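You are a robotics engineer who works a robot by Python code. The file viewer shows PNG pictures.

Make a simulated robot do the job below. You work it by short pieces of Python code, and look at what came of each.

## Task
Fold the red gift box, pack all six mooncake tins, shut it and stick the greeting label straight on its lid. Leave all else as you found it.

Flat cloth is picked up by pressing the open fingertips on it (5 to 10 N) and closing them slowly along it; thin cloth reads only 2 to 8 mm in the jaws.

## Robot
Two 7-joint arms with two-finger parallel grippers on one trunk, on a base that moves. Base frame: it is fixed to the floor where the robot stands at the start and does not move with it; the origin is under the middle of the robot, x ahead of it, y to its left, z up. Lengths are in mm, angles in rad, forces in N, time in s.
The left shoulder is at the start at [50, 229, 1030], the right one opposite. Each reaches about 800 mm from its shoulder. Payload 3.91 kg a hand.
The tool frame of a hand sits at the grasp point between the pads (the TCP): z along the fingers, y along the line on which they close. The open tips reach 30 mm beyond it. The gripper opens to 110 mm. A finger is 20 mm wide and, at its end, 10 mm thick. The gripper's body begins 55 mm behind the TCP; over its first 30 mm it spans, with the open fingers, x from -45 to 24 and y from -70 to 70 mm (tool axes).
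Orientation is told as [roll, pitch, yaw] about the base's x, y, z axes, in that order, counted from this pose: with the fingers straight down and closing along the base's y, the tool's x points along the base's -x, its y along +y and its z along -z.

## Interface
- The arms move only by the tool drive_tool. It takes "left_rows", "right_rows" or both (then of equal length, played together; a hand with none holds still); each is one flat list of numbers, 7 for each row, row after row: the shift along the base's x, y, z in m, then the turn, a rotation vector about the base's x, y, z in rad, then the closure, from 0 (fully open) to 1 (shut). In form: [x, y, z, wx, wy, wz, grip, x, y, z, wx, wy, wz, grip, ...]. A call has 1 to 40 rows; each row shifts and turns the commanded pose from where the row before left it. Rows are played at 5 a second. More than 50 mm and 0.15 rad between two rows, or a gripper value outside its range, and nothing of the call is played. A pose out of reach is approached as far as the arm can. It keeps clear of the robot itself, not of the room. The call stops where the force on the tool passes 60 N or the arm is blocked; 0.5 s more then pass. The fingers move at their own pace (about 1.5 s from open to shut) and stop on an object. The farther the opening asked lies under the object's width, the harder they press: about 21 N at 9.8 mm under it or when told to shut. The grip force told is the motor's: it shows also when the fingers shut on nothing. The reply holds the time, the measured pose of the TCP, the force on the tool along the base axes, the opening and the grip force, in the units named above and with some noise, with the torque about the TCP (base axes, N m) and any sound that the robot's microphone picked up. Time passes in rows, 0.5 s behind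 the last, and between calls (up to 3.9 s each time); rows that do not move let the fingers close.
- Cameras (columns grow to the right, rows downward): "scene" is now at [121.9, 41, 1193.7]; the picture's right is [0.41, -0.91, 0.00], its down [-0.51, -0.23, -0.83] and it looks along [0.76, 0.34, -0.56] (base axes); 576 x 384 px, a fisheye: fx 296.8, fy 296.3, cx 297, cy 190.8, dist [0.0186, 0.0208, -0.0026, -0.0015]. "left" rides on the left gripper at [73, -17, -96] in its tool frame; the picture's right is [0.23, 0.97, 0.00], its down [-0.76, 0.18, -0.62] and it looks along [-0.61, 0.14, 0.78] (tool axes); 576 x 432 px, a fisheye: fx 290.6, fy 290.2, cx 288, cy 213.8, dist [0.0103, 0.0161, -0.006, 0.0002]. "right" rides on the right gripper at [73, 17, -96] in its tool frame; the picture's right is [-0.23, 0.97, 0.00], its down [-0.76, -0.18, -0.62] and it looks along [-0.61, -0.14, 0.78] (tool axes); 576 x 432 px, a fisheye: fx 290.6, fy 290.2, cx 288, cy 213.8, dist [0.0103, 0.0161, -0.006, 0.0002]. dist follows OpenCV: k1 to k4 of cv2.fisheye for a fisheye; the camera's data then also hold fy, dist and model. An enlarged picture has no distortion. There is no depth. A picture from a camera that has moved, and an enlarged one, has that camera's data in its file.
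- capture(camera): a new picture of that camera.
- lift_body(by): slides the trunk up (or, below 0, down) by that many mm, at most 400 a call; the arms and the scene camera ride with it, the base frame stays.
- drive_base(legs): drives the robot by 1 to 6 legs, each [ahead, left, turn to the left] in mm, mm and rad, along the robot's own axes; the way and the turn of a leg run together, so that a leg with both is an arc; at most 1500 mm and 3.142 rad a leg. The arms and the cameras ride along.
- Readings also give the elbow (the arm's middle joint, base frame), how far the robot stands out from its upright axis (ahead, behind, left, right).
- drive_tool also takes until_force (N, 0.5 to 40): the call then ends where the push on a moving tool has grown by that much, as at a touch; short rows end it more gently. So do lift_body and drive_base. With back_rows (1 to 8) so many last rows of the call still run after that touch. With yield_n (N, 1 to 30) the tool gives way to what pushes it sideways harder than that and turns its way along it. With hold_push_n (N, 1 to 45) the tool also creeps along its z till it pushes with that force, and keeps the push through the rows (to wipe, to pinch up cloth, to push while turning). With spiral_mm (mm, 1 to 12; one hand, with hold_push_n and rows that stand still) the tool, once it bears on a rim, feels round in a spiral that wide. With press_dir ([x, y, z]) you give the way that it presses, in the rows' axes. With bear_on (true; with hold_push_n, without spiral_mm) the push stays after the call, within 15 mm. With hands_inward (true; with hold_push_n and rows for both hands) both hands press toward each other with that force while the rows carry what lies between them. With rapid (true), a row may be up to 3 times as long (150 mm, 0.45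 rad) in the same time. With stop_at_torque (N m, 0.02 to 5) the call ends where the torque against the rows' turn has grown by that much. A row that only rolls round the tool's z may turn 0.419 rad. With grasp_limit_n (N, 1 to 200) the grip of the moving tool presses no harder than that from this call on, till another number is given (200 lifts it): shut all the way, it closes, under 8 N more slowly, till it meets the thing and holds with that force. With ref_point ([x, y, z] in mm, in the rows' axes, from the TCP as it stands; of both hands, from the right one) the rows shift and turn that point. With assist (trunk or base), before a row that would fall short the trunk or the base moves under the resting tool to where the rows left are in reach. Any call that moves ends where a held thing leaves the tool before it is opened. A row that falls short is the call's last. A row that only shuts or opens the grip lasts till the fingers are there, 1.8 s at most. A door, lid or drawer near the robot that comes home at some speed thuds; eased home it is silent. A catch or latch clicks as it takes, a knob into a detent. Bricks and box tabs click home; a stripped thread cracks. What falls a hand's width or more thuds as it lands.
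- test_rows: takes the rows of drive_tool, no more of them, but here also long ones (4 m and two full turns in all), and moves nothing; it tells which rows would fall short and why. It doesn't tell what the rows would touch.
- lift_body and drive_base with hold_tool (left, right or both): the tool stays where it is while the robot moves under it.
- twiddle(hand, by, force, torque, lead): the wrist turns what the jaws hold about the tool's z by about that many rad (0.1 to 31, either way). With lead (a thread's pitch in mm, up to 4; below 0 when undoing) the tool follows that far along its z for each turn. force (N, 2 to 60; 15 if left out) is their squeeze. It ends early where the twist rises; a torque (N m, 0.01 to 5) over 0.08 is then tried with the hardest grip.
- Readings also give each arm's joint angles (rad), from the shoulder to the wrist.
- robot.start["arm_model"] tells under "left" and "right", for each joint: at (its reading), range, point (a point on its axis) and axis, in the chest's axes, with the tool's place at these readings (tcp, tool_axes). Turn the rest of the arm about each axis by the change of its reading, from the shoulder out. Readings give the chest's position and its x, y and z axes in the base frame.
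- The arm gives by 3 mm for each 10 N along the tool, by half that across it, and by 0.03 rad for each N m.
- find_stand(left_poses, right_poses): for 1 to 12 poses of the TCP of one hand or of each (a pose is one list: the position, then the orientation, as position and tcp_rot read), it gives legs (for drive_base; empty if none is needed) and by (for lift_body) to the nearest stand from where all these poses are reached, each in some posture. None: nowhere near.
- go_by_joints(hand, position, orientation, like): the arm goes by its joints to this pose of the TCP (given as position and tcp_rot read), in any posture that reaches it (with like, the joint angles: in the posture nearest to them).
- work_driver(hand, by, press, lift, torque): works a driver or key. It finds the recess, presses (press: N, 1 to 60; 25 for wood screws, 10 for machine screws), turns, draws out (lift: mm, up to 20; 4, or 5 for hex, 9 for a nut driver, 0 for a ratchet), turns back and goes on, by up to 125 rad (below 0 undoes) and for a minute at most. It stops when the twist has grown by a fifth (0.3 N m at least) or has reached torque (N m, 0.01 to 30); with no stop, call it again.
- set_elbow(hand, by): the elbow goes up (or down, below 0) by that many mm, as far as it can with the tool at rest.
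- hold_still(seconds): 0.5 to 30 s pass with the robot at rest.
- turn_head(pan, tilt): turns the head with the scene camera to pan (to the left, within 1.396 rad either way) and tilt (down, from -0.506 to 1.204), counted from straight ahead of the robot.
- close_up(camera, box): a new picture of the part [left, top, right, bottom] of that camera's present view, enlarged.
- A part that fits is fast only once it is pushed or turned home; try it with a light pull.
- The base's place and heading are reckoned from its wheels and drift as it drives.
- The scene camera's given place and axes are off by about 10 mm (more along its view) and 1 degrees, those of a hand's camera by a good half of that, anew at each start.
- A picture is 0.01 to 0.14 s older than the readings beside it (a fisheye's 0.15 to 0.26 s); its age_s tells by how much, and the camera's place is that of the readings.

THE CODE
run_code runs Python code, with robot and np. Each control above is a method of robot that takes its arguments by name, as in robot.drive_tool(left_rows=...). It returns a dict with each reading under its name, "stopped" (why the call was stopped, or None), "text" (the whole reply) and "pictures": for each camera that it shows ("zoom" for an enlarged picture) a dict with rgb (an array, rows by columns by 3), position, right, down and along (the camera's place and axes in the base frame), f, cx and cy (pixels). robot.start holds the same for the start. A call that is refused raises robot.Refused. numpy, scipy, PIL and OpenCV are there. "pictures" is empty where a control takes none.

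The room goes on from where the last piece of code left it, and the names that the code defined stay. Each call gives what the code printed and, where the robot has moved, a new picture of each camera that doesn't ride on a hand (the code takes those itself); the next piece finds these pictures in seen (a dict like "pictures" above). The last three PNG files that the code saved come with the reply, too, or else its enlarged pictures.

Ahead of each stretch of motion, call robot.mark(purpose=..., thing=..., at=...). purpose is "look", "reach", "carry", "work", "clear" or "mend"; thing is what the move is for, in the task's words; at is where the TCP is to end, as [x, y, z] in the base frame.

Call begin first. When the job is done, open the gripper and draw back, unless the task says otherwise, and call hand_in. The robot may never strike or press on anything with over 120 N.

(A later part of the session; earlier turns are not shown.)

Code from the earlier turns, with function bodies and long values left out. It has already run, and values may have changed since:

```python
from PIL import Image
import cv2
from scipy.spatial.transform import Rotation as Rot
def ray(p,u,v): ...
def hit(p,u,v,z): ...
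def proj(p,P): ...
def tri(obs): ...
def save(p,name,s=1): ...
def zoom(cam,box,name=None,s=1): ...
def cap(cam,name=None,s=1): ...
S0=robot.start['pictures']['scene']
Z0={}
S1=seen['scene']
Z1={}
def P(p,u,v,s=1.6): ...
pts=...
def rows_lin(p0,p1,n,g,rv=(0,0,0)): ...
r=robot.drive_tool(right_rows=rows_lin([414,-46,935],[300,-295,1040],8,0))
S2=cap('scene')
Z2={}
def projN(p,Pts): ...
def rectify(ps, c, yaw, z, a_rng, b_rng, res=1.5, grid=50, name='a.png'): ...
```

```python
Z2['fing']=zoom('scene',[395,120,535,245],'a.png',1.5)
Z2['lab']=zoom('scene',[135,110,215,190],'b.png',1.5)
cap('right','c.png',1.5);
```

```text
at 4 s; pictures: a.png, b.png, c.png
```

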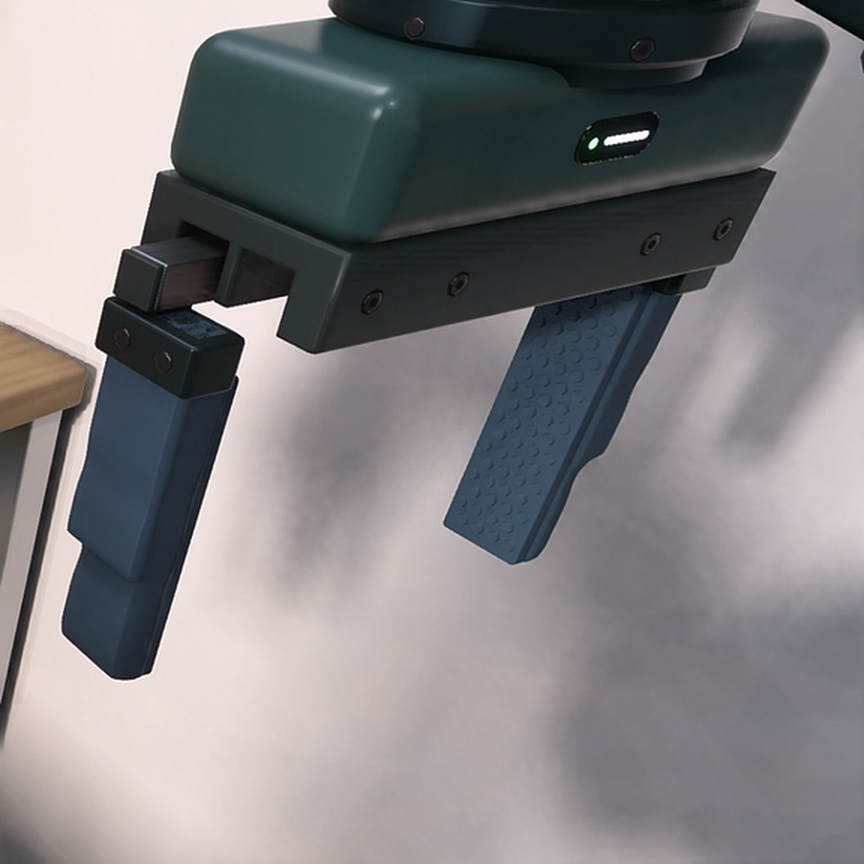

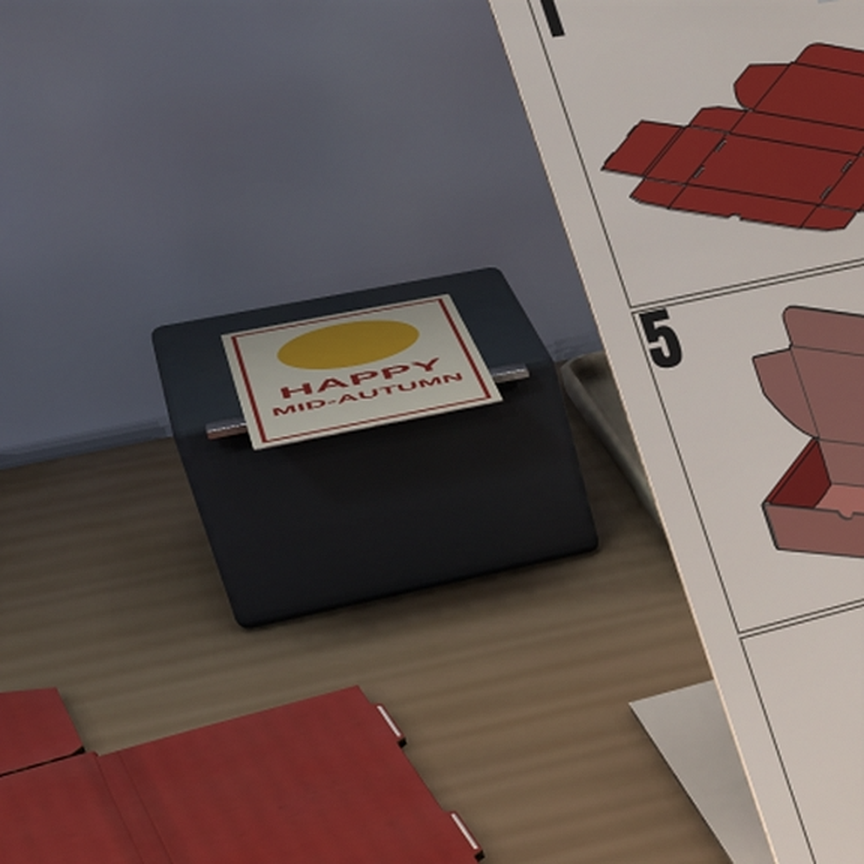

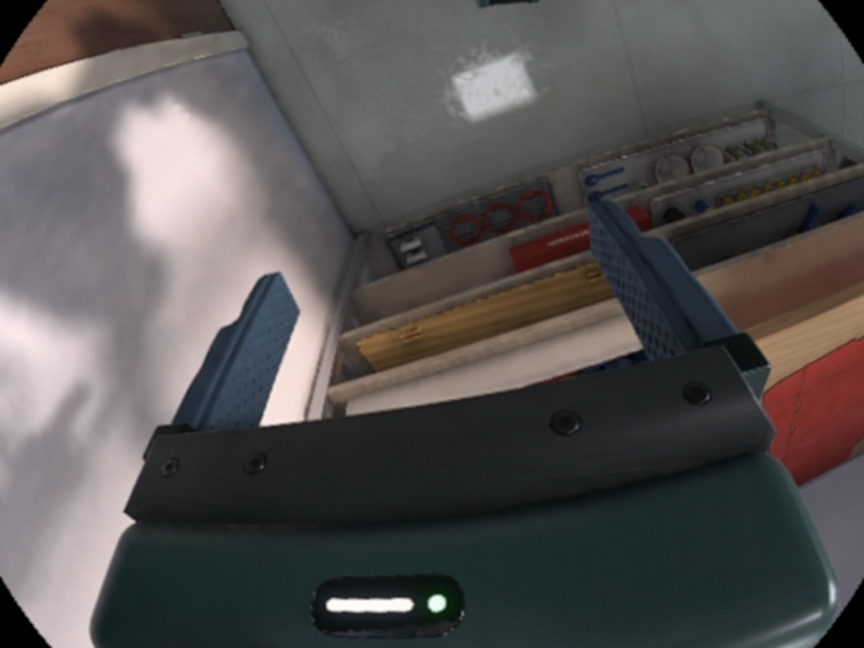

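```python
from scipy.optimize import least_squares
CAL={'scene':np.zeros(6),'left':np.zeros(6),'right':np.zeros(6)}
def corr(p,x):
    R=np.stack([p['right'],p['down'],p['along']],1)
    R2=R@Rot.from_rotvec(x[:3]).as_matrix()
    q=dict(p);q['position']=p['position']+R@x[3:6];q['right'],q['down'],q['along']=R2[:,0],R2[:,1],R2[:,2]
    return q
R0=np.diag([-1.,1,-1])
def rot2R(rpy): return Rot.from_euler('xyz',rpy).as_matrix()@R0
def R2rot(R): return Rot.from_matrix(R@R0.T).as_euler('xyz')
def toolpt(r,h,q): return np.array(r[h+'_position'])+rot2R(r[h+'_tcp_rot'])@np.array(q,float)
rS2=r
known=[(P(Z2['fing'],444,523,1.5),toolpt(rS2,'right',[-10,-54.9,30])),(P(Z2['fing'],515,564,1.5),toolpt(rS2,'right',[10,-54.9,30]))]
for o,X in known: print(np.array(o[1:]),proj(o[0],X))
keys=[k for k in pts if k!='tableBL']
def res(x):
    e=[]
    for i,k in enumerate(keys):
        X=np.array([x[7+2*i],x[8+2*i],x[6]])
        for p,u,v in pts[k]:
            e+=list((proj(corr(p,x[:6]),X)-[u,v])/p['f']*1000)
    for (p,u,v),X in known: e+=list((proj(corr(p,x[:6]),X)-[u,v])/p['f']*1000/4)
    e+=list(x[:3]/0.012)+list(x[3:6]/8)
    return np.array(e)
x0=np.r_[np.zeros(6),830,np.concatenate([tri(pts[k])[0][:2] for k in keys])]
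s=least_squares(res,x0);print(s.x[:7].round(4),np.abs(s.fun).max())
print(np.sqrt(np.diag(np.linalg.inv(s.jac.T@s.jac)))[:7])
CAL['scene']=s.x[:6];zt=s.x[6]
print(dict(zip(keys,s.x[7:].reshape(-1,2).round(1).tolist())))
c=lambda p:corr(p,CAL['scene'])
print('table FR',hit(c(S1),412,170,zt-3),'FL',hit(c(S0),148,185,zt-3),'BL',hit(c(S0),238,108,zt-3))
pr=cap('right');print('wheel',hit(pr,338,2,60),hit(pr,338,2,150))
print('leg',hit(c(S1),372,316,0),hit(c(S0),213,335,0))
_=rectify([c(S1),c(S0),c(Z0['all']),c(Z0['L']),c(Z0['R'])],(765,305),0.28,zt,(-300,420),(-400,400),res=1.4)
```

```text
[296.         348.66666667] [285.19002549 355.68220248]
[343.33333333 376.        ] [331.75635407 383.10266656]
[-6.800000e-03 -1.630000e-02  1.830000e-02  4.715100e+00 -3.428600e+00
  1.046700e+00  8.236379e+02] 1.5271825052339336
[3.06240547e-03 6.81330406e-03 4.27199557e-03 1.95319433e+00
 1.31575124e+00 5.94393212e+00 2.13905949e+01]
{'frontL': [614.0, 390.7], 'frontR': [677.2, 170.3], 'earFL': [610.8, 464.4], 'earFR': [713.3, 106.4], 'slotLF': [717.1, 418.6], 'slotLB': [796.0, 441.7], 'slotRF': [779.7, 203.2], 'slotRB': [857.1, 225.7], 'lidflapL': [944.5, 542.7]}
table FR [ 686.10173983 -579.3480252   820.63793841] FL [507.36735609 640.83095982 820.63793841] BL [1095.85291109  749.69677849  820.63793841]
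wheel [207.22622164 -94.77758028  60.        ] [ 208.9994049  -109.92880181  150.        ]
leg [ 758.70405087 -616.86828624    0.        ] [532.98510645 662.9626659    0.        ]
at 4 s; pictures: a.png
```

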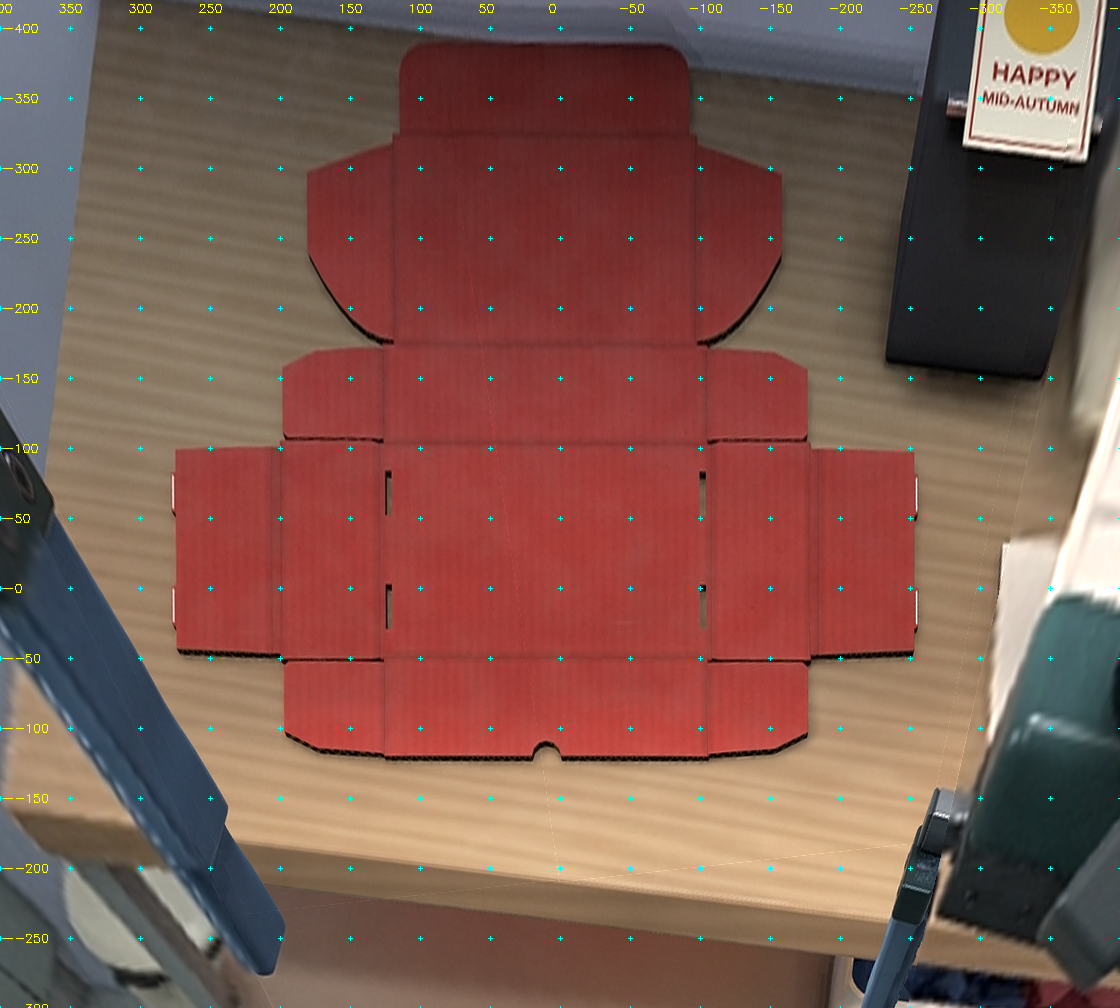

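```python
robot.mark(purpose='reach',thing='red gift box',at=[490,545,1040])
r=robot.drive_base(legs=[[312,137,0.282]])
print(r['text'])
r=robot.turn_head(pan=0,tilt=0.72)
print(r['text'])
S3=cap('scene','a.png',2)
```

```text
time_s: 6.0
left_position: [495.4, 541.9, 1039.6]
left_tcp_rot: [-0.001, -0.001, 0.27]
left_wrist_force: [-0.1, -0.2, -0.3]
left_moment: [-0.01, 0.0, 0.01]
left_grip_width: 110.2
left_gripper_force: 0.1
left_joint angles: [0.003, 2.114, 0.504, 2.166, -0.846, 1.627, -2.384]
left_elbow: [225.3, 671.8, 1200.7]
right_position: [657.2, -23.0, 1040.9]
right_tcp_rot: [-0.001, 0.0, 0.271]
right_wrist_force: [-0.1, 0.9, 0.3]
right_moment: [-0.02, 0.02, -0.02]
right_grip_width: 109.8
right_gripper_force: 0.0
right_joint angles: [2.061, 1.241, -1.367, 2.15, -1.03, 2.016, -2.089]
right_elbow: [577.2, -278.3, 1088.6]
trunk travel left (down, up): [-251.0, 252.0]
robot x, y, heading: [291.5, 177.4, 0.275]
stands out: [346.0, 295.0, 564.0, 580.0]
chest position: [289.9, 179.9, 1031.1]
chest axes: [[0.9635, 0.2676, -0.0002], [-0.2676, 0.9635, -0.0001], [0.0001, 0.0002, 1.0]]
head pan, tilt: [-0.351, 0.55]
time_s: 7.3
left_position: [495.7, 542.2, 1039.7]
left_tcp_rot: [-0.001, -0.001, 0.27]
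left_wrist_force: [-0.1, 0.3, 0.4]
left_moment: [0.03, -0.01, 0.03]
left_grip_width: 110.2
left_gripper_force: 0.0
left_joint angles: [0.003, 2.114, 0.504, 2.164, -0.846, 1.627, -2.384]
left_elbow: [225.3, 671.8, 1200.7]
right_position: [657.6, -22.8, 1041.0]
right_tcp_rot: [-0.001, 0.0, 0.271]
right_wrist_force: [0.7, -0.3, 0.3]
right_moment: [-0.01, -0.02, -0.04]
right_grip_width: 109.8
right_gripper_force: 0.0
right_joint angles: [2.061, 1.241, -1.367, 2.15, -1.03, 2.016, -2.089]
right_elbow: [573.9, -276.4, 1091.2]
trunk travel left (down, up): [-251.0, 252.0]
robot x, y, heading: [291.9, 177.7, 0.275]
stands out: [346.0, 295.0, 564.0, 581.0]
chest position: [290.3, 180.1, 1031.1]
chest axes: [[0.9635, 0.2677, 0.0], [-0.2677, 0.9635, 0.0], [0.0, 0.0, 1.0]]
head pan, tilt: [0.0, 0.723]
at 7 s; pictures: scene, a.png
```

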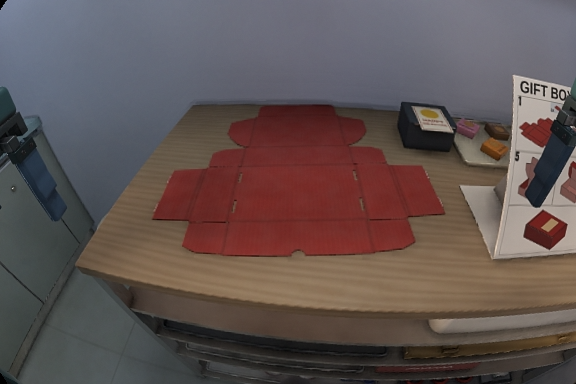

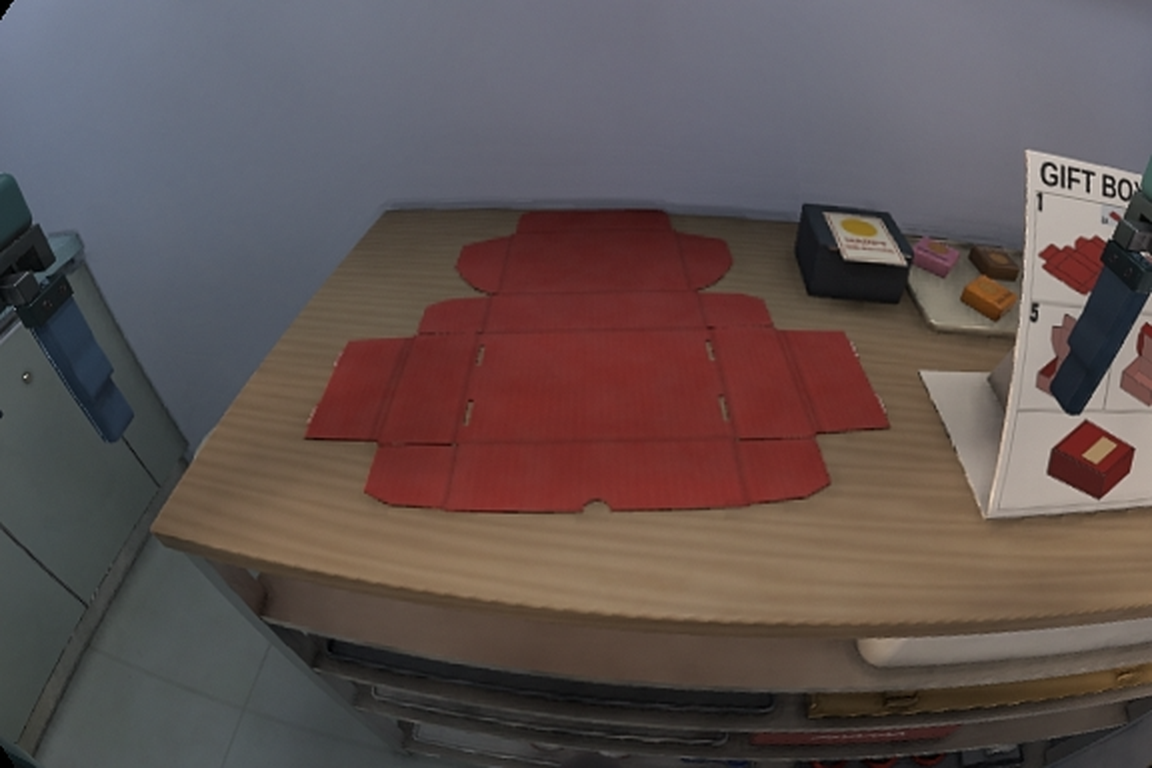

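```python
rS3=r
Z3={}
Z3['L']=zoom('scene',[145,125,305,275],'a.png',1.8)
Z3['R']=zoom('scene',[290,125,450,275],'b.png',1.8)
Z3['T']=zoom('scene',[390,85,520,190],'c.png',1.8)
Z3['lid']=zoom('scene',[220,80,375,170])
Z3['fl']=zoom('scene',[0,130,100,230])
Z3['fr']=zoom('scene',[490,120,576,215])
```

```text
at 7 s; pictures: a.png, b.png, c.png
```

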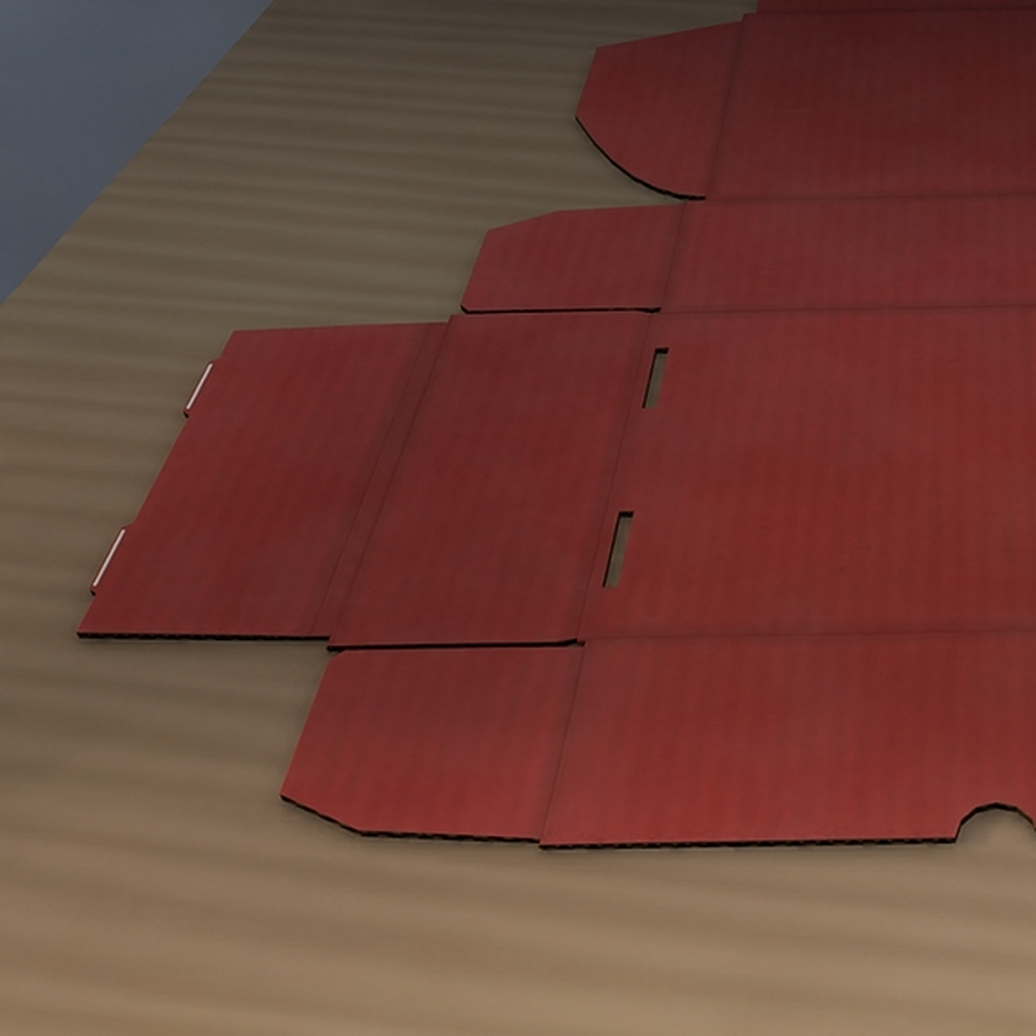

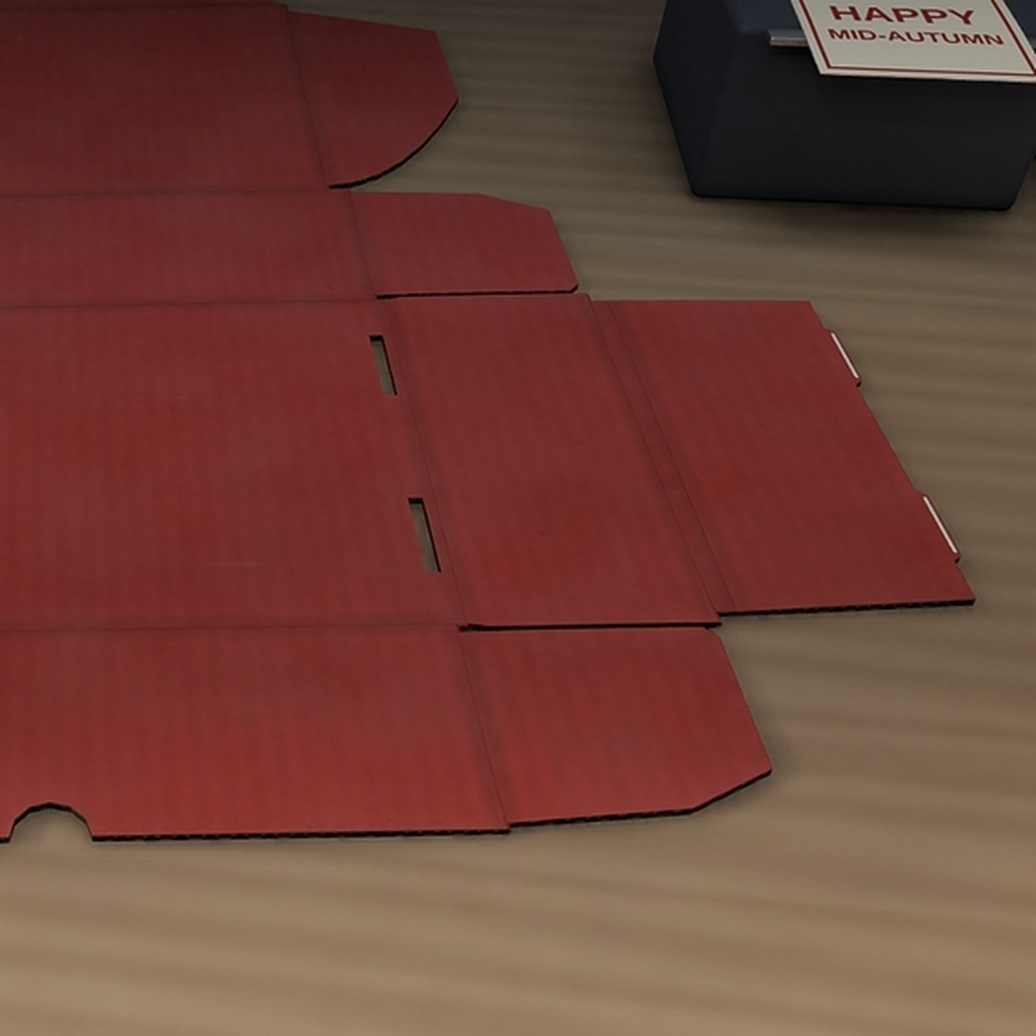

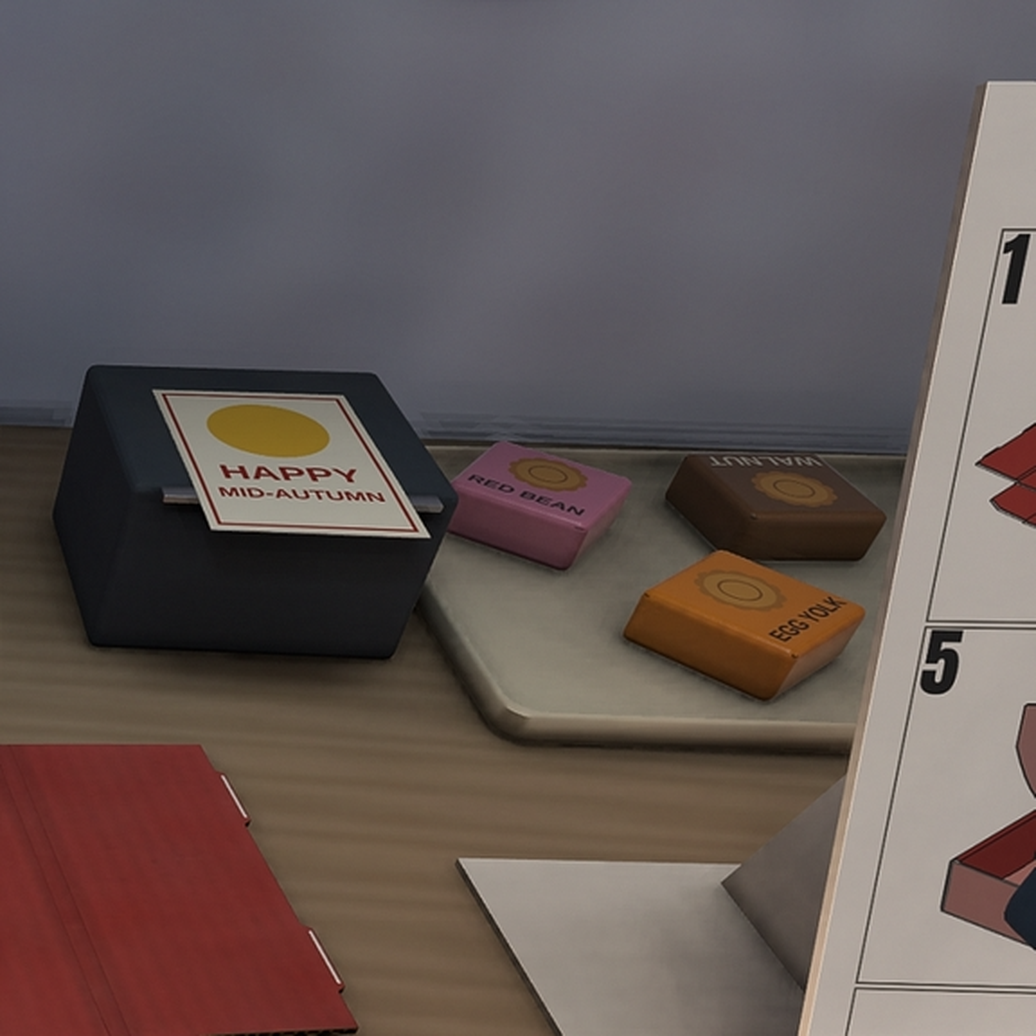

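```python
save(Z3['fl'],'a.png',1.5);save(Z3['fr'],'b.png',1.5);save(Z3['lid'],'c.png',1.8)
for k,h,y in [('fl','left',-55.1),('fr','right',54.9)]:
    for x in (-10,10):
        print(k,x,proj(c(Z3[k]),toolpt(rS3,h,[x,y,30]))*1.5)
```

```text
fl -10 [641.98897117 576.51011824]
fl 10 [569.36955952 649.56646895]
fr -10 [315.67297502 618.4966735 ]
fr 10 [408.03295289 705.28666157]
at 7 s; pictures: a.png, b.png, c.png
```

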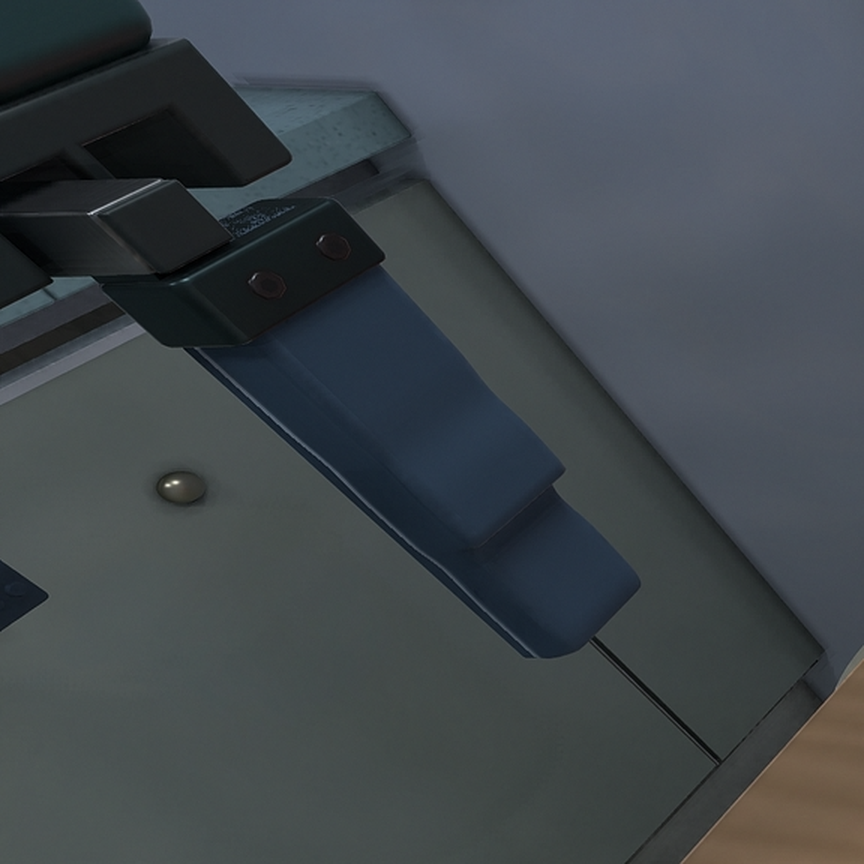

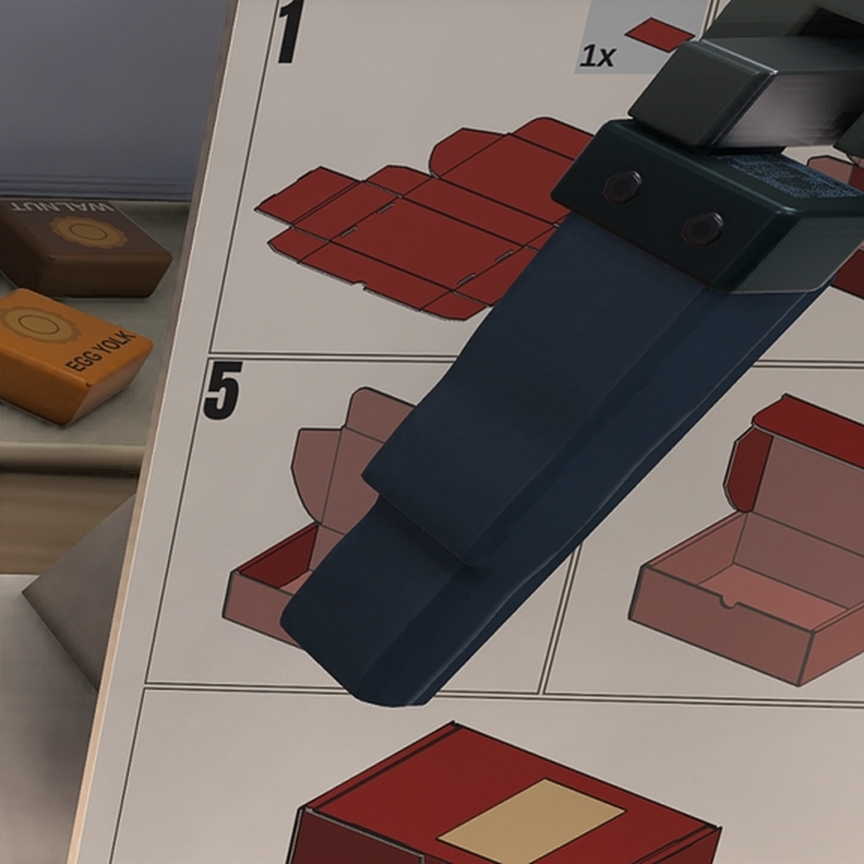

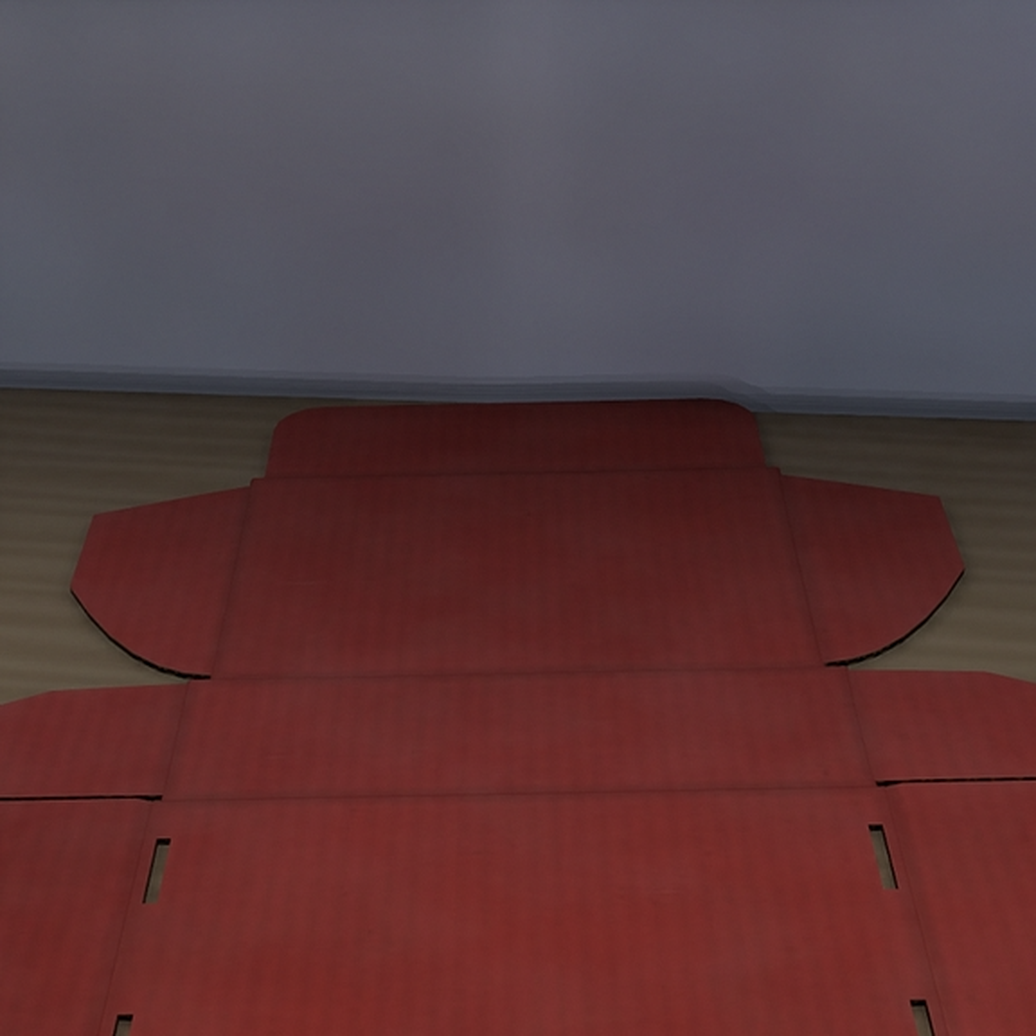

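```python
L3=lambda u,v:P(Z3['L'],u,v,1.8); R3=lambda u,v:P(Z3['R'],u,v,1.8); D3=lambda u,v:P(Z3['lid'],u,v,1.8)
L0=lambda u,v:P(Z0['L'],u,v); R0_=lambda u,v:P(Z0['R'],u,v); B1=lambda u,v:P(Z1['box'],u,v)
pts={
'frontL':([L0(435,730),B1(271,657)],[L3(540,845)]),
'frontR':([R0_(371,770),B1(706,501)],[R3(509,828)]),
'earFL':([L0(246,692),B1(100,701)],[L3(281,794)]),
'earFR':([R0_(595,754),B1(805,453)],[R3(772,768)]),
'slotLF':([L0(527,556),B1(312,542)],[L3(619,512)]),
'slotLB':([L0(574,463),B1(333,483)],[L3(656,348)]),
'slotRF':([R0_(355,587),B1(679,427)],[R3(408,498)]),
'slotRB':([R0_(356,490),B1(668,386)],[R3(370,336)]),
'lidflapL':([L0(534,315),B1(284,416)],[L3(576,117),D3(70,588)]),
'lidflapR':([R0_(489,346),B1(716,306)],[R3(458,99),D3(965,568)]),
'lidL':([L0(692,254),B1(387,357)],[D3(251,479)]),
'lidR':([R0_(356,275),B1(643,296)],[D3(779,467)]),
'inLF':([L0(101,597)],[L3(78,632)]),
'inRF':([R0_(809,674)],[R3(975,599)]),
'inLB':([L0(234,433),B1(45,557)],[L3(234,331)]),
'inRB':([R0_(750,490),B1(841,331)],[R3(810,301)]),
'outLB':([L0(411,433),B1(204,509)],[L3(451,315)]),
'outRB':([R0_(556,475),B1(763,349)],[R3(590,294)]),
'earBL':([L0(446,384),B1(227,472)],[L3(488,230)]),
'earBR':([R0_(542,421),B1(749,333)],[R3(550,210)]),
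}
known=[(P(Z2['fing'],444,523,1.5),rS2,'right',[-10,-54.9]),(P(Z2['fing'],515,564,1.5),rS2,'right',[10,-54.9]),
(P(Z3['fl'],527,657,1.5),rS3,'left',[10,-55.1]),(P(Z3['fl'],48,596,1.5),rS3,'left',[-10,55.1]),(P(Z3['fr'],424,704,1.5),rS3,'right',[10,54.9])]
keys=list(pts)
def odo(p,o):
    R=Rot.from_rotvec([0,0,o[2]]).as_matrix();q=dict(p)
    q['position']=R@p['position']+[o[0],o[1],0]
    for k in('right','down','along'):q[k]=R@p[k]
    return q
def res(x):
    e=[]
    for i,k in enumerate(keys):
        X=x[11+3*i:14+3*i]
        for p,u,v in pts[k][0]: e+=list((proj(odo(corr(p,x[:6]),x[7:10]),X)-[u,v])/p['f']*1000)
        for p,u,v in pts[k][1]: e+=list((proj(corr(p,x[:6]),X)-[u,v])/p['f']*1000)
        e.append((X[2]-x[6])/(0.2 if k.startswith('slot') else 3))
    for (p,u,v),rr,h,q in known:
        X=toolpt(rr,h,q+[x[10]]); e+=list((ray(corr(p,x[:6]),u,v)*np.linalg.norm(X-corr(p,x[:6])['position'])+corr(p,x[:6])['position']-X)/1.0)
    e+=list(x[:3]/0.012)+list(x[3:6]/8)+[x[7]/5,x[8]/5,x[9]/0.01,(x[10]-30)/1]
    return np.array(e)
x0=np.r_[CAL['scene'],824,0,0,0,30,np.concatenate([hit(c(pts[k][1][0][0]),*pts[k][1][0][1:],824) for k in keys])]
s=least_squares(res,x0);print(s.x[:11].round(4),np.abs(s.fun).max(),s.fun[-25:].round(1))
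print(np.sqrt(np.diag(np.linalg.inv(s.jac.T@s.jac)))[:11].round(4))
XX=dict(zip(keys,s.x[11:].reshape(-1,3)))
for k in keys:print(k,XX[k].round(1))
```

```text
[-9.000000e-03 -7.900000e-03  2.090000e-02  4.415100e+00 -4.209600e+00
  6.726400e+00  8.012732e+02 -9.714000e-01 -1.342000e-01 -5.500000e-03
  3.001000e+01] 2.196757348333589 [-0.2  0.1 -0.3  0.1  0.3 -0.3  0.9 -0.4 -0.1 -0.9  0.4  0.6  0.  -0.2
  0.2 -0.8 -0.7  1.7  0.6 -0.5  0.8 -0.2 -0.  -0.5  0. ]
[1.2000e-03 1.7000e-03 9.0000e-04 8.3510e-01 9.5590e-01 8.7890e-01
 2.9621e+00 2.3493e+00 1.5592e+00 1.2000e-03 9.7970e-01]
frontL [649.3 403.6 800.1]
frontR [712.4 169.9 801.2]
earFL [646.4 480.7 800.4]
earFR [750.3 102.2 800.7]
slotLF [771.2 436.  801.3]
slotLB [852.6 458.4 801.3]
slotRF [833.6 209.  801.3]
slotRB [914.7 231.3 801.3]
lidflapL [993.6 554.9 801.2]
lidflapR [1087.3  214.5  801.4]
lidL [1094.3  517.6  801.6]
lidR [1152.6  298.7  802.5]
inLF [684.8 573.9 800.3]
inRF [830.4  41.3 800.5]
inLB [825.  611.9 801.9]
inRB [972.2  79.9 800.8]
outLB [854.5 540.2 800. ]
outRB [961.8 156.  799.3]
earBL [907.6 552.7 800.3]
earBR [1011.3  173.2  799.8]
at 7 s; pictures: none, as the robot has not moved
```

```python
CAL['scene']=s.x[:6].copy();ZB=s.x[6]
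v=XX['inLF']+XX['inLB']-XX['inRF']-XX['inRB'];YAW=np.arctan2(-v[0],v[1])
C0=(XX['inLF']+XX['inLB']+XX['inRF']+XX['inRB'])/4
print(YAW,C0)
def Rz(a): return Rot.from_rotvec([0,0,a]).as_matrix()
for k in keys:print(k,(Rz(-YAW)@(XX[k]-C0)).round(1))
_=rectify([c(S3),c(Z3['T']),c(Z3['lid']),c(Z3['L']),c(Z3['R'])],C0,YAW,ZB,(-280,420),(-420,400),res=1.4,name='a.png')
_=rectify([c(Z3['L'])],C0,YAW,ZB,(-165,165),(0,290),res=3.2,grid=20,name='b.png')
```

```text
0.2684065273893533 [828.09953865 326.76999704 800.87900282]
frontL [-152.   121.5   -0.8]
frontR [-153.1 -120.6    0.3]
earFL [-134.4  196.6   -0.5]
earFR [-134.6 -195.9   -0.2]
slotLF [-25.9 120.4   0.4]
slotLB [ 58.6 120.4   0.4]
slotRF [ -25.9 -115.1    0.4]
slotRB [  58.1 -115.     0.4]
lidflapL [220.1 176.1   0.4]
lidflapR [ 220.2 -177.     0.6]
lidL [307.2 113.4   0.7]
lidR [ 305.5 -113.2    1.6]
inLF [-72.6 276.3  -0.6]
inRF [ -73.4 -275.8   -0.4]
inLB [ 72.6 275.8   1. ]
inRB [ 7.340e+01 -2.762e+02 -1.000e-01]
outLB [ 82.1 198.8  -0.9]
outRB [  83.6 -200.1   -1.6]
earBL [136.6 196.7  -0.6]
earBR [ 135.9 -196.6   -1.1]
at 7 s; pictures: a.png, b.png
```

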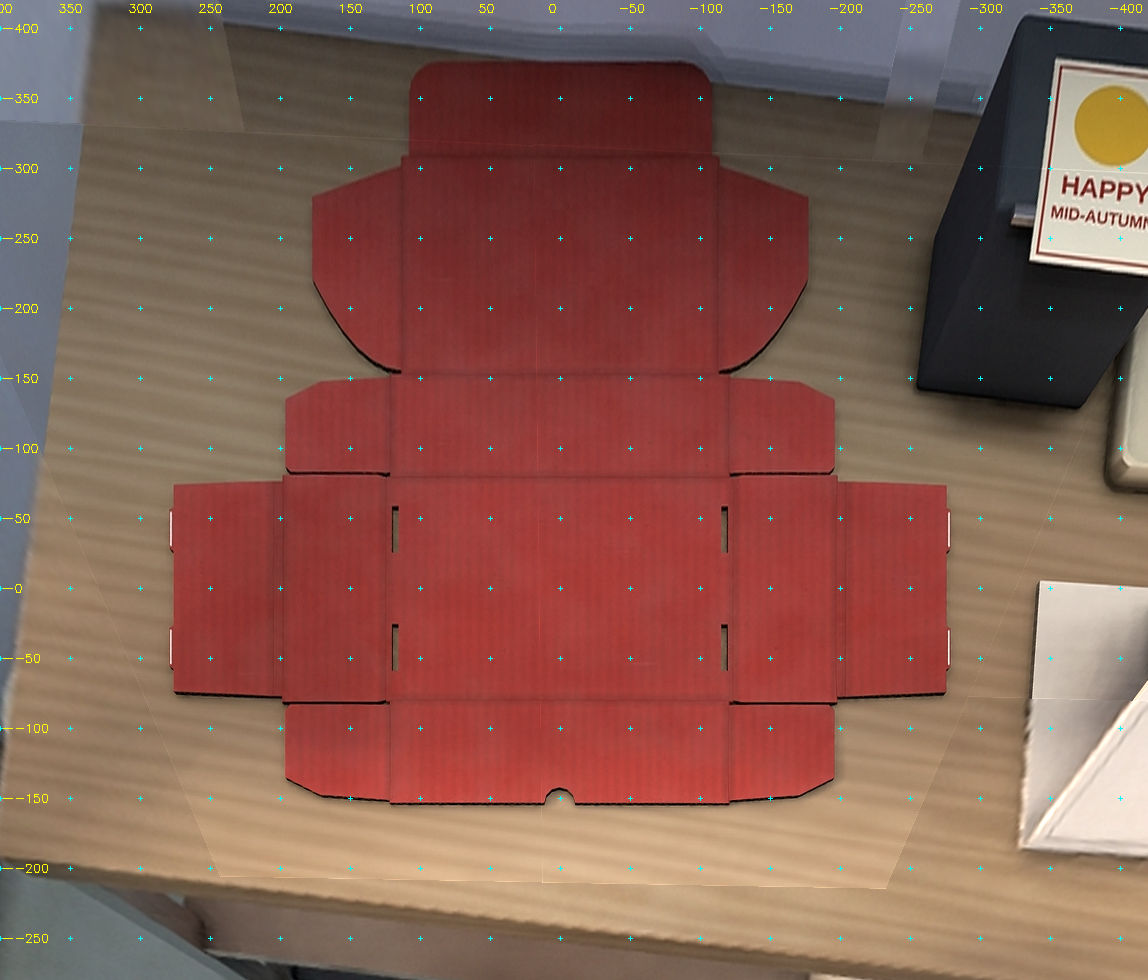

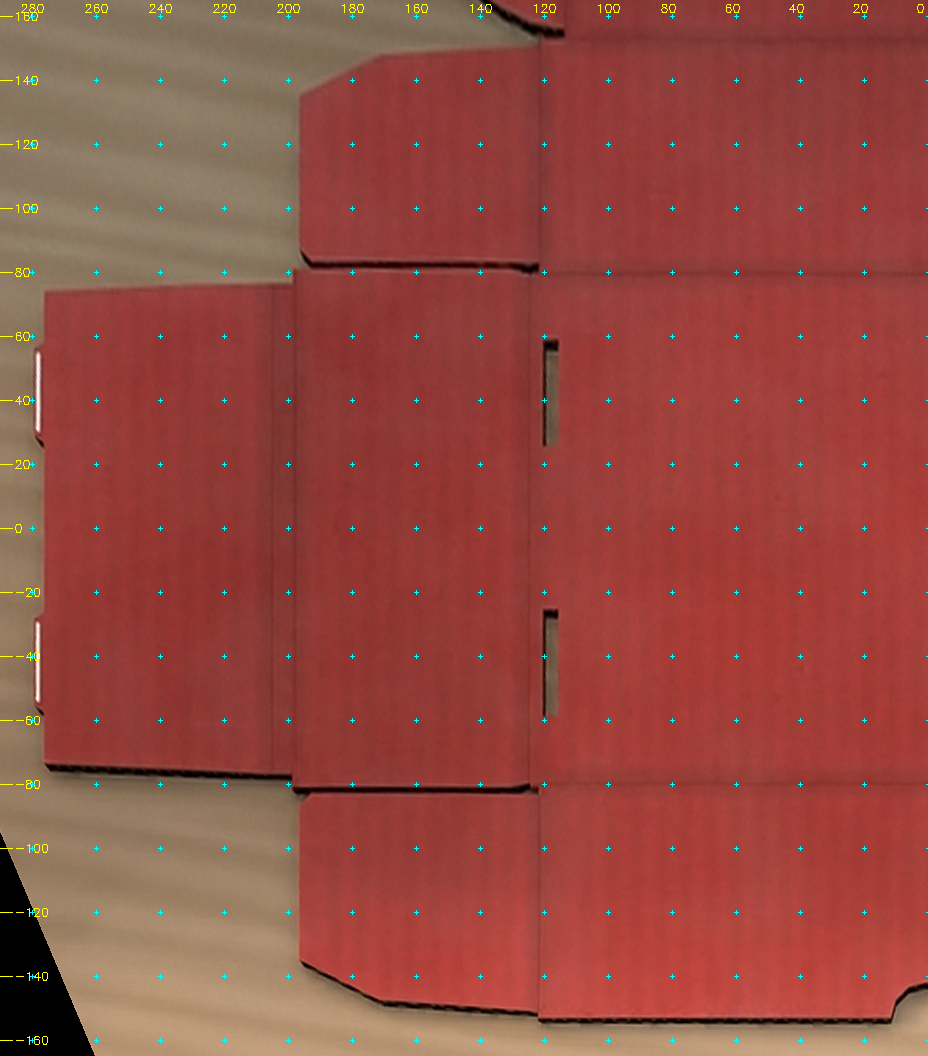

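```python
AM=robot.start['arm_model']
def fk(h,q,full=False):
    m=AM[h];R=np.eye(3);t=np.zeros(3);P_=[]
    for i in range(7):
        a=np.array(m['axis'][i]);a=a/np.linalg.norm(a);p=np.array(m['point'][i])
        P_.append(R@p+t)
        Ri=Rot.from_rotvec(a*(q[i]-m['at'][i])).as_matrix()
        t=t+R@(p-Ri@p);R=R@Ri
    out=(R@np.array(m['tcp'])+t,R@np.array(m['tool_axes']).T)
    return out+(np.array(P_),) if full else out
ST={'r':rS3}
def chest():
    r=ST['r'];return np.array(r['chest position']),np.array(r['chest axes']).T
def ik(h,pos,R,q0=None,ch=None,w=0.5):
    cp,cR=ch or chest()
    p=cR.T@(np.array(pos)-cp);Rc=cR.T@R
    q0=np.array(ST['r'][h+'_joint angles'] if q0 is None else q0);rg=np.array(AM[h]['range'])
    def f(q):
        a,b=fk(h,q);return np.r_[a-p,300*Rot.from_matrix(b@Rc.T).as_rotvec(),w*(q-q0)]
    s=least_squares(f,np.clip(q0,rg[:,0]+.051,rg[:,1]-.051),bounds=(rg[:,0]+.05,rg[:,1]-.05))
    return s.x,np.linalg.norm(s.fun[:6])
# box frame: origin on the table under the floor's middle
BOX={'c':np.array([C0[0],C0[1],798.5]),'yaw':YAW}
def W(p): return BOX['c']+Rz(BOX['yaw'])@np.array(p,float)
def Wd(d): return Rz(BOX['yaw'])@np.array(d,float)
def Bx(p): return Rz(-BOX['yaw'])@(np.array(p,float)-BOX['c'])
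def Bd(d): return Rz(-BOX['yaw'])@np.array(d,float)
def RA(a): return Rot.from_rotvec([np.radians(a),0,0]).as_matrix()
def RB(a): return Rot.from_rotvec([0,np.radians(a),0]).as_matrix()
def ori(yaw=0,fwd=0,left=0):
    # box-frame tool orientation: yaw (deg), then fingers swung ahead by fwd and to the left by left
    return RA(left)@RB(-fwd)@Rz(np.radians(yaw))@R0
def WR(R): return Rz(BOX['yaw'])@R
for h in('left','right'):
    a,b=fk(h,rS3[h+'_joint angles']);cp,cR=chest();print(h,(cp+cR@a).round(1),rS3[h+'_position'],Bx(rS3[h+'_position']).round(0))
print(Bx(chest()[0]))
for h,p,o in [('left',(0,40,33),ori(0)),('left',(0,40,33),ori(0,20)),('right',(-100,-100,30),ori(90)),('right',(-100,-100,30),ori(-90)),('right',(100,-160,25),ori(90,0,45)),('right',(100,-160,25),ori(-90,0,45)),('right',(100,-145,30),ori(-90)),('right',(0,-220,30),ori(0)),('left',(0,220,30),ori(0)),('left',(-100,100,30),ori(-90)),('left',(-100,100,30),ori(90))]:
    q,e=ik(h,W(p),WR(o));print(h,p,q.round(2),round(e,1),Bx(chest()[0]+chest()[1]@fk(h,q,True)[2][3]).round(0))
```

```text
left [ 494.9  543.2 1039.7] [495.7, 542.2, 1039.7] [-263.  296.  241.]
right [ 657.9  -22.1 1039.2] [657.6, -22.8, 1041.0] [-257. -292.  242.]
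[-557.43966792    1.20350613  232.6       ]
left (0, 40, 33) [-1.1   2.52  1.02  1.78 -1.26  1.03 -2.14] 141.7 [-271.  399.  341.]
left (0, 40, 33) [-1.1   2.52  1.01  1.89 -1.65  0.9  -1.88] 117.2 [-271.  399.  341.]
right (-100, -100, 30) [ 2.14  0.3  -2.36  2.06 -1.57  0.83 -2.95] 99.1 [-247. -305.  384.]
right (-100, -100, 30) [ 1.6   0.54 -1.65  1.73 -1.55  1.5  -0.38] 0.0 [-231. -370.  240.]
right (100, -160, 25) [ 1.44  0.17 -2.52  0.08 -2.81 -1.51 -1.8 ] 48.4 [-204. -267.  176.]
right (100, -160, 25) [ 1.44  0.17 -1.35  0.13 -0.99  1.52 -1.68] 3.0 [-200. -262.  196.]
right (100, -145, 30) [ 1.56 -0.07 -1.73  0.14 -1.41  1.54 -1.37] 1.0 [-199. -186.  226.]
right (0, -220, 30) [ 1.6   0.63 -1.66  1.32 -1.53  1.5  -2.46] 0.0 [-245. -394.  239.]
left (0, 220, 30) [-1.1   2.52  0.83  1.51 -1.14  1.12 -2.49] 39.1 [-271.  401.  338.]
left (-100, 100, 30) [-1.1   2.52  0.97  2.21 -1.71  1.02 -2.95] 119.5 [-271.  399.  340.]
left (-100, 100, 30) [-1.1   2.52  1.    1.91 -1.3   1.1  -0.45] 55.4 [-271.  399.  341.]
at 7 s; pictures: none, as the robot has not moved
```

```python
o=s.x[7:10]; old=lambda p:odo(corr(p,CAL['scene']),o)
def T(*obs):
    X,e=tri(obs);return Bx(X).round(1),np.round(e,1)
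print('card TL',T((c(Z3['T']),987/1.8,82/1.8),(old(S2),177,88.5),(old(S0),441.5,74.5)))
print('card BL',Bx(hit(c(S3),494,259,798.5)),'TR?',)
print('card BR',Bx(hit(old(S2),347,161,798.5)))
print('label corners',T((c(Z3['T']),212/1.8,529/1.8),(old(Z2['lab']),254/1.5,449/1.5)),T((c(Z3['T']),430/1.8,538/1.8),(old(Z2['lab']),502/1.5,401/1.5)),T((c(Z3['T']),152/1.8,391/1.8),(old(Z2['lab']),222/1.5,335/1.5)),T((c(Z3['T']),344/1.8,393/1.8),(old(Z2['lab']),451/1.5,294/1.5)))
print('bar',T((c(Z3['T']),163/1.8,490/1.8),(old(Z2['lab']),206/1.5,426/1.5)))
for u,v in [(92,645),(392,660),(510,745)]: print(Bx(hit(c(Z3['T']),u/1.8,v/1.8,798.5)).round(0))
for z in (830,835):
  print([Bx(hit(c(Z3['T']),u/1.8,v/1.8,z)).round(0) for u,v in [(720,550),(645,595),(797,655),(866,607)]])
cp,cR=chest();ch2=(cp+cR@[65,0,0],cR)
qr=[1.6,0.54,-1.65,1.73,-1.55,1.5,-2.0]
for h,p,o_ in [('right',(0,-45,33),ori(0)),('left',(-165,90,30),ori(0)),('left',(-80,90,80),ori(0,30)),('left',(225,190,25),ori(0,30)),('left',(225,135,45),ori(0,30,-45)),('left',(20,135,180),ori(0,30,-70)),('right',(0,-290,30),ori(0))]:
    q,e=ik(h,W(p),WR(o_),qr,ch2);print(h,p,q.round(2),round(e,1),Bx(ch2[0]+ch2[1]@fk(h,q,True)[2][3]).round(0))
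```

```text
card TL (array([ -37.2, -339.6,  267.5]), array([0.8, 1.5, 0.8]))
card BL [-184.66423084 -335.03908491    0.        ] TR?
card BR [-203.09736528 -762.94584778    0.        ]
label corners (array([ 105. , -270.1,   76.7]), array([0.6, 0.6])) (array([  96.1, -345.4,   76.3]), array([0.6, 0.6])) (array([ 218.1, -284. ,   77.5]), array([0.2, 0.2])) (array([ 212.2, -361. ,   76.8]), array([0.8, 0.8]))
bar (array([ 134.6, -261.8,   77. ]), array([0.5, 0.5]))
[ 147. -257.    0.]
[ 132. -374.    0.]
[  73. -394.    0.]
[array([ 159., -507.,   32.]), array([ 127., -460.,   32.]), array([  83., -493.,   32.]), array([ 115., -538.,   32.])]
[array([ 151., -500.,   36.]), array([ 119., -453.,   36.]), array([  76., -486.,   36.]), array([ 107., -530.,   36.])]
right (0, -45, 33) [ 1.6   0.33 -1.64  1.48 -1.54  1.51 -2.  ] 0.0 [-142. -309.  240.]
left (-165, 90, 30) [ 1.61  0.6  -1.66  2.2  -1.58  1.5  -1.54] 0.0 [-176.  390.  241.]
left (-80, 90, 80) [ 1.67  0.6  -1.62  2.24 -2.03  1.56 -1.5 ] 0.0 [-178.  390.  257.]
left (225, 190, 25) [ 1.55  0.32 -1.7   0.81 -1.77  1.   -2.56] 0.0 [-143.  311.  223.]
left (225, 135, 45) [ 1.32  0.4  -1.22  0.8  -1.33  0.83 -2.8 ] 0.0 [-159.  336.  166.]
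left (20, 135, 180) [ 1.3   1.09 -1.23  1.96 -1.26  0.47 -2.15] 0.0 [-289.  498.  197.]
right (0, -290, 30) [ 1.61  0.94 -1.66  1.64 -1.55  1.51 -2.45] 0.0 [-243. -466.  238.]
at 7 s; pictures: none, as the robot has not moved
```

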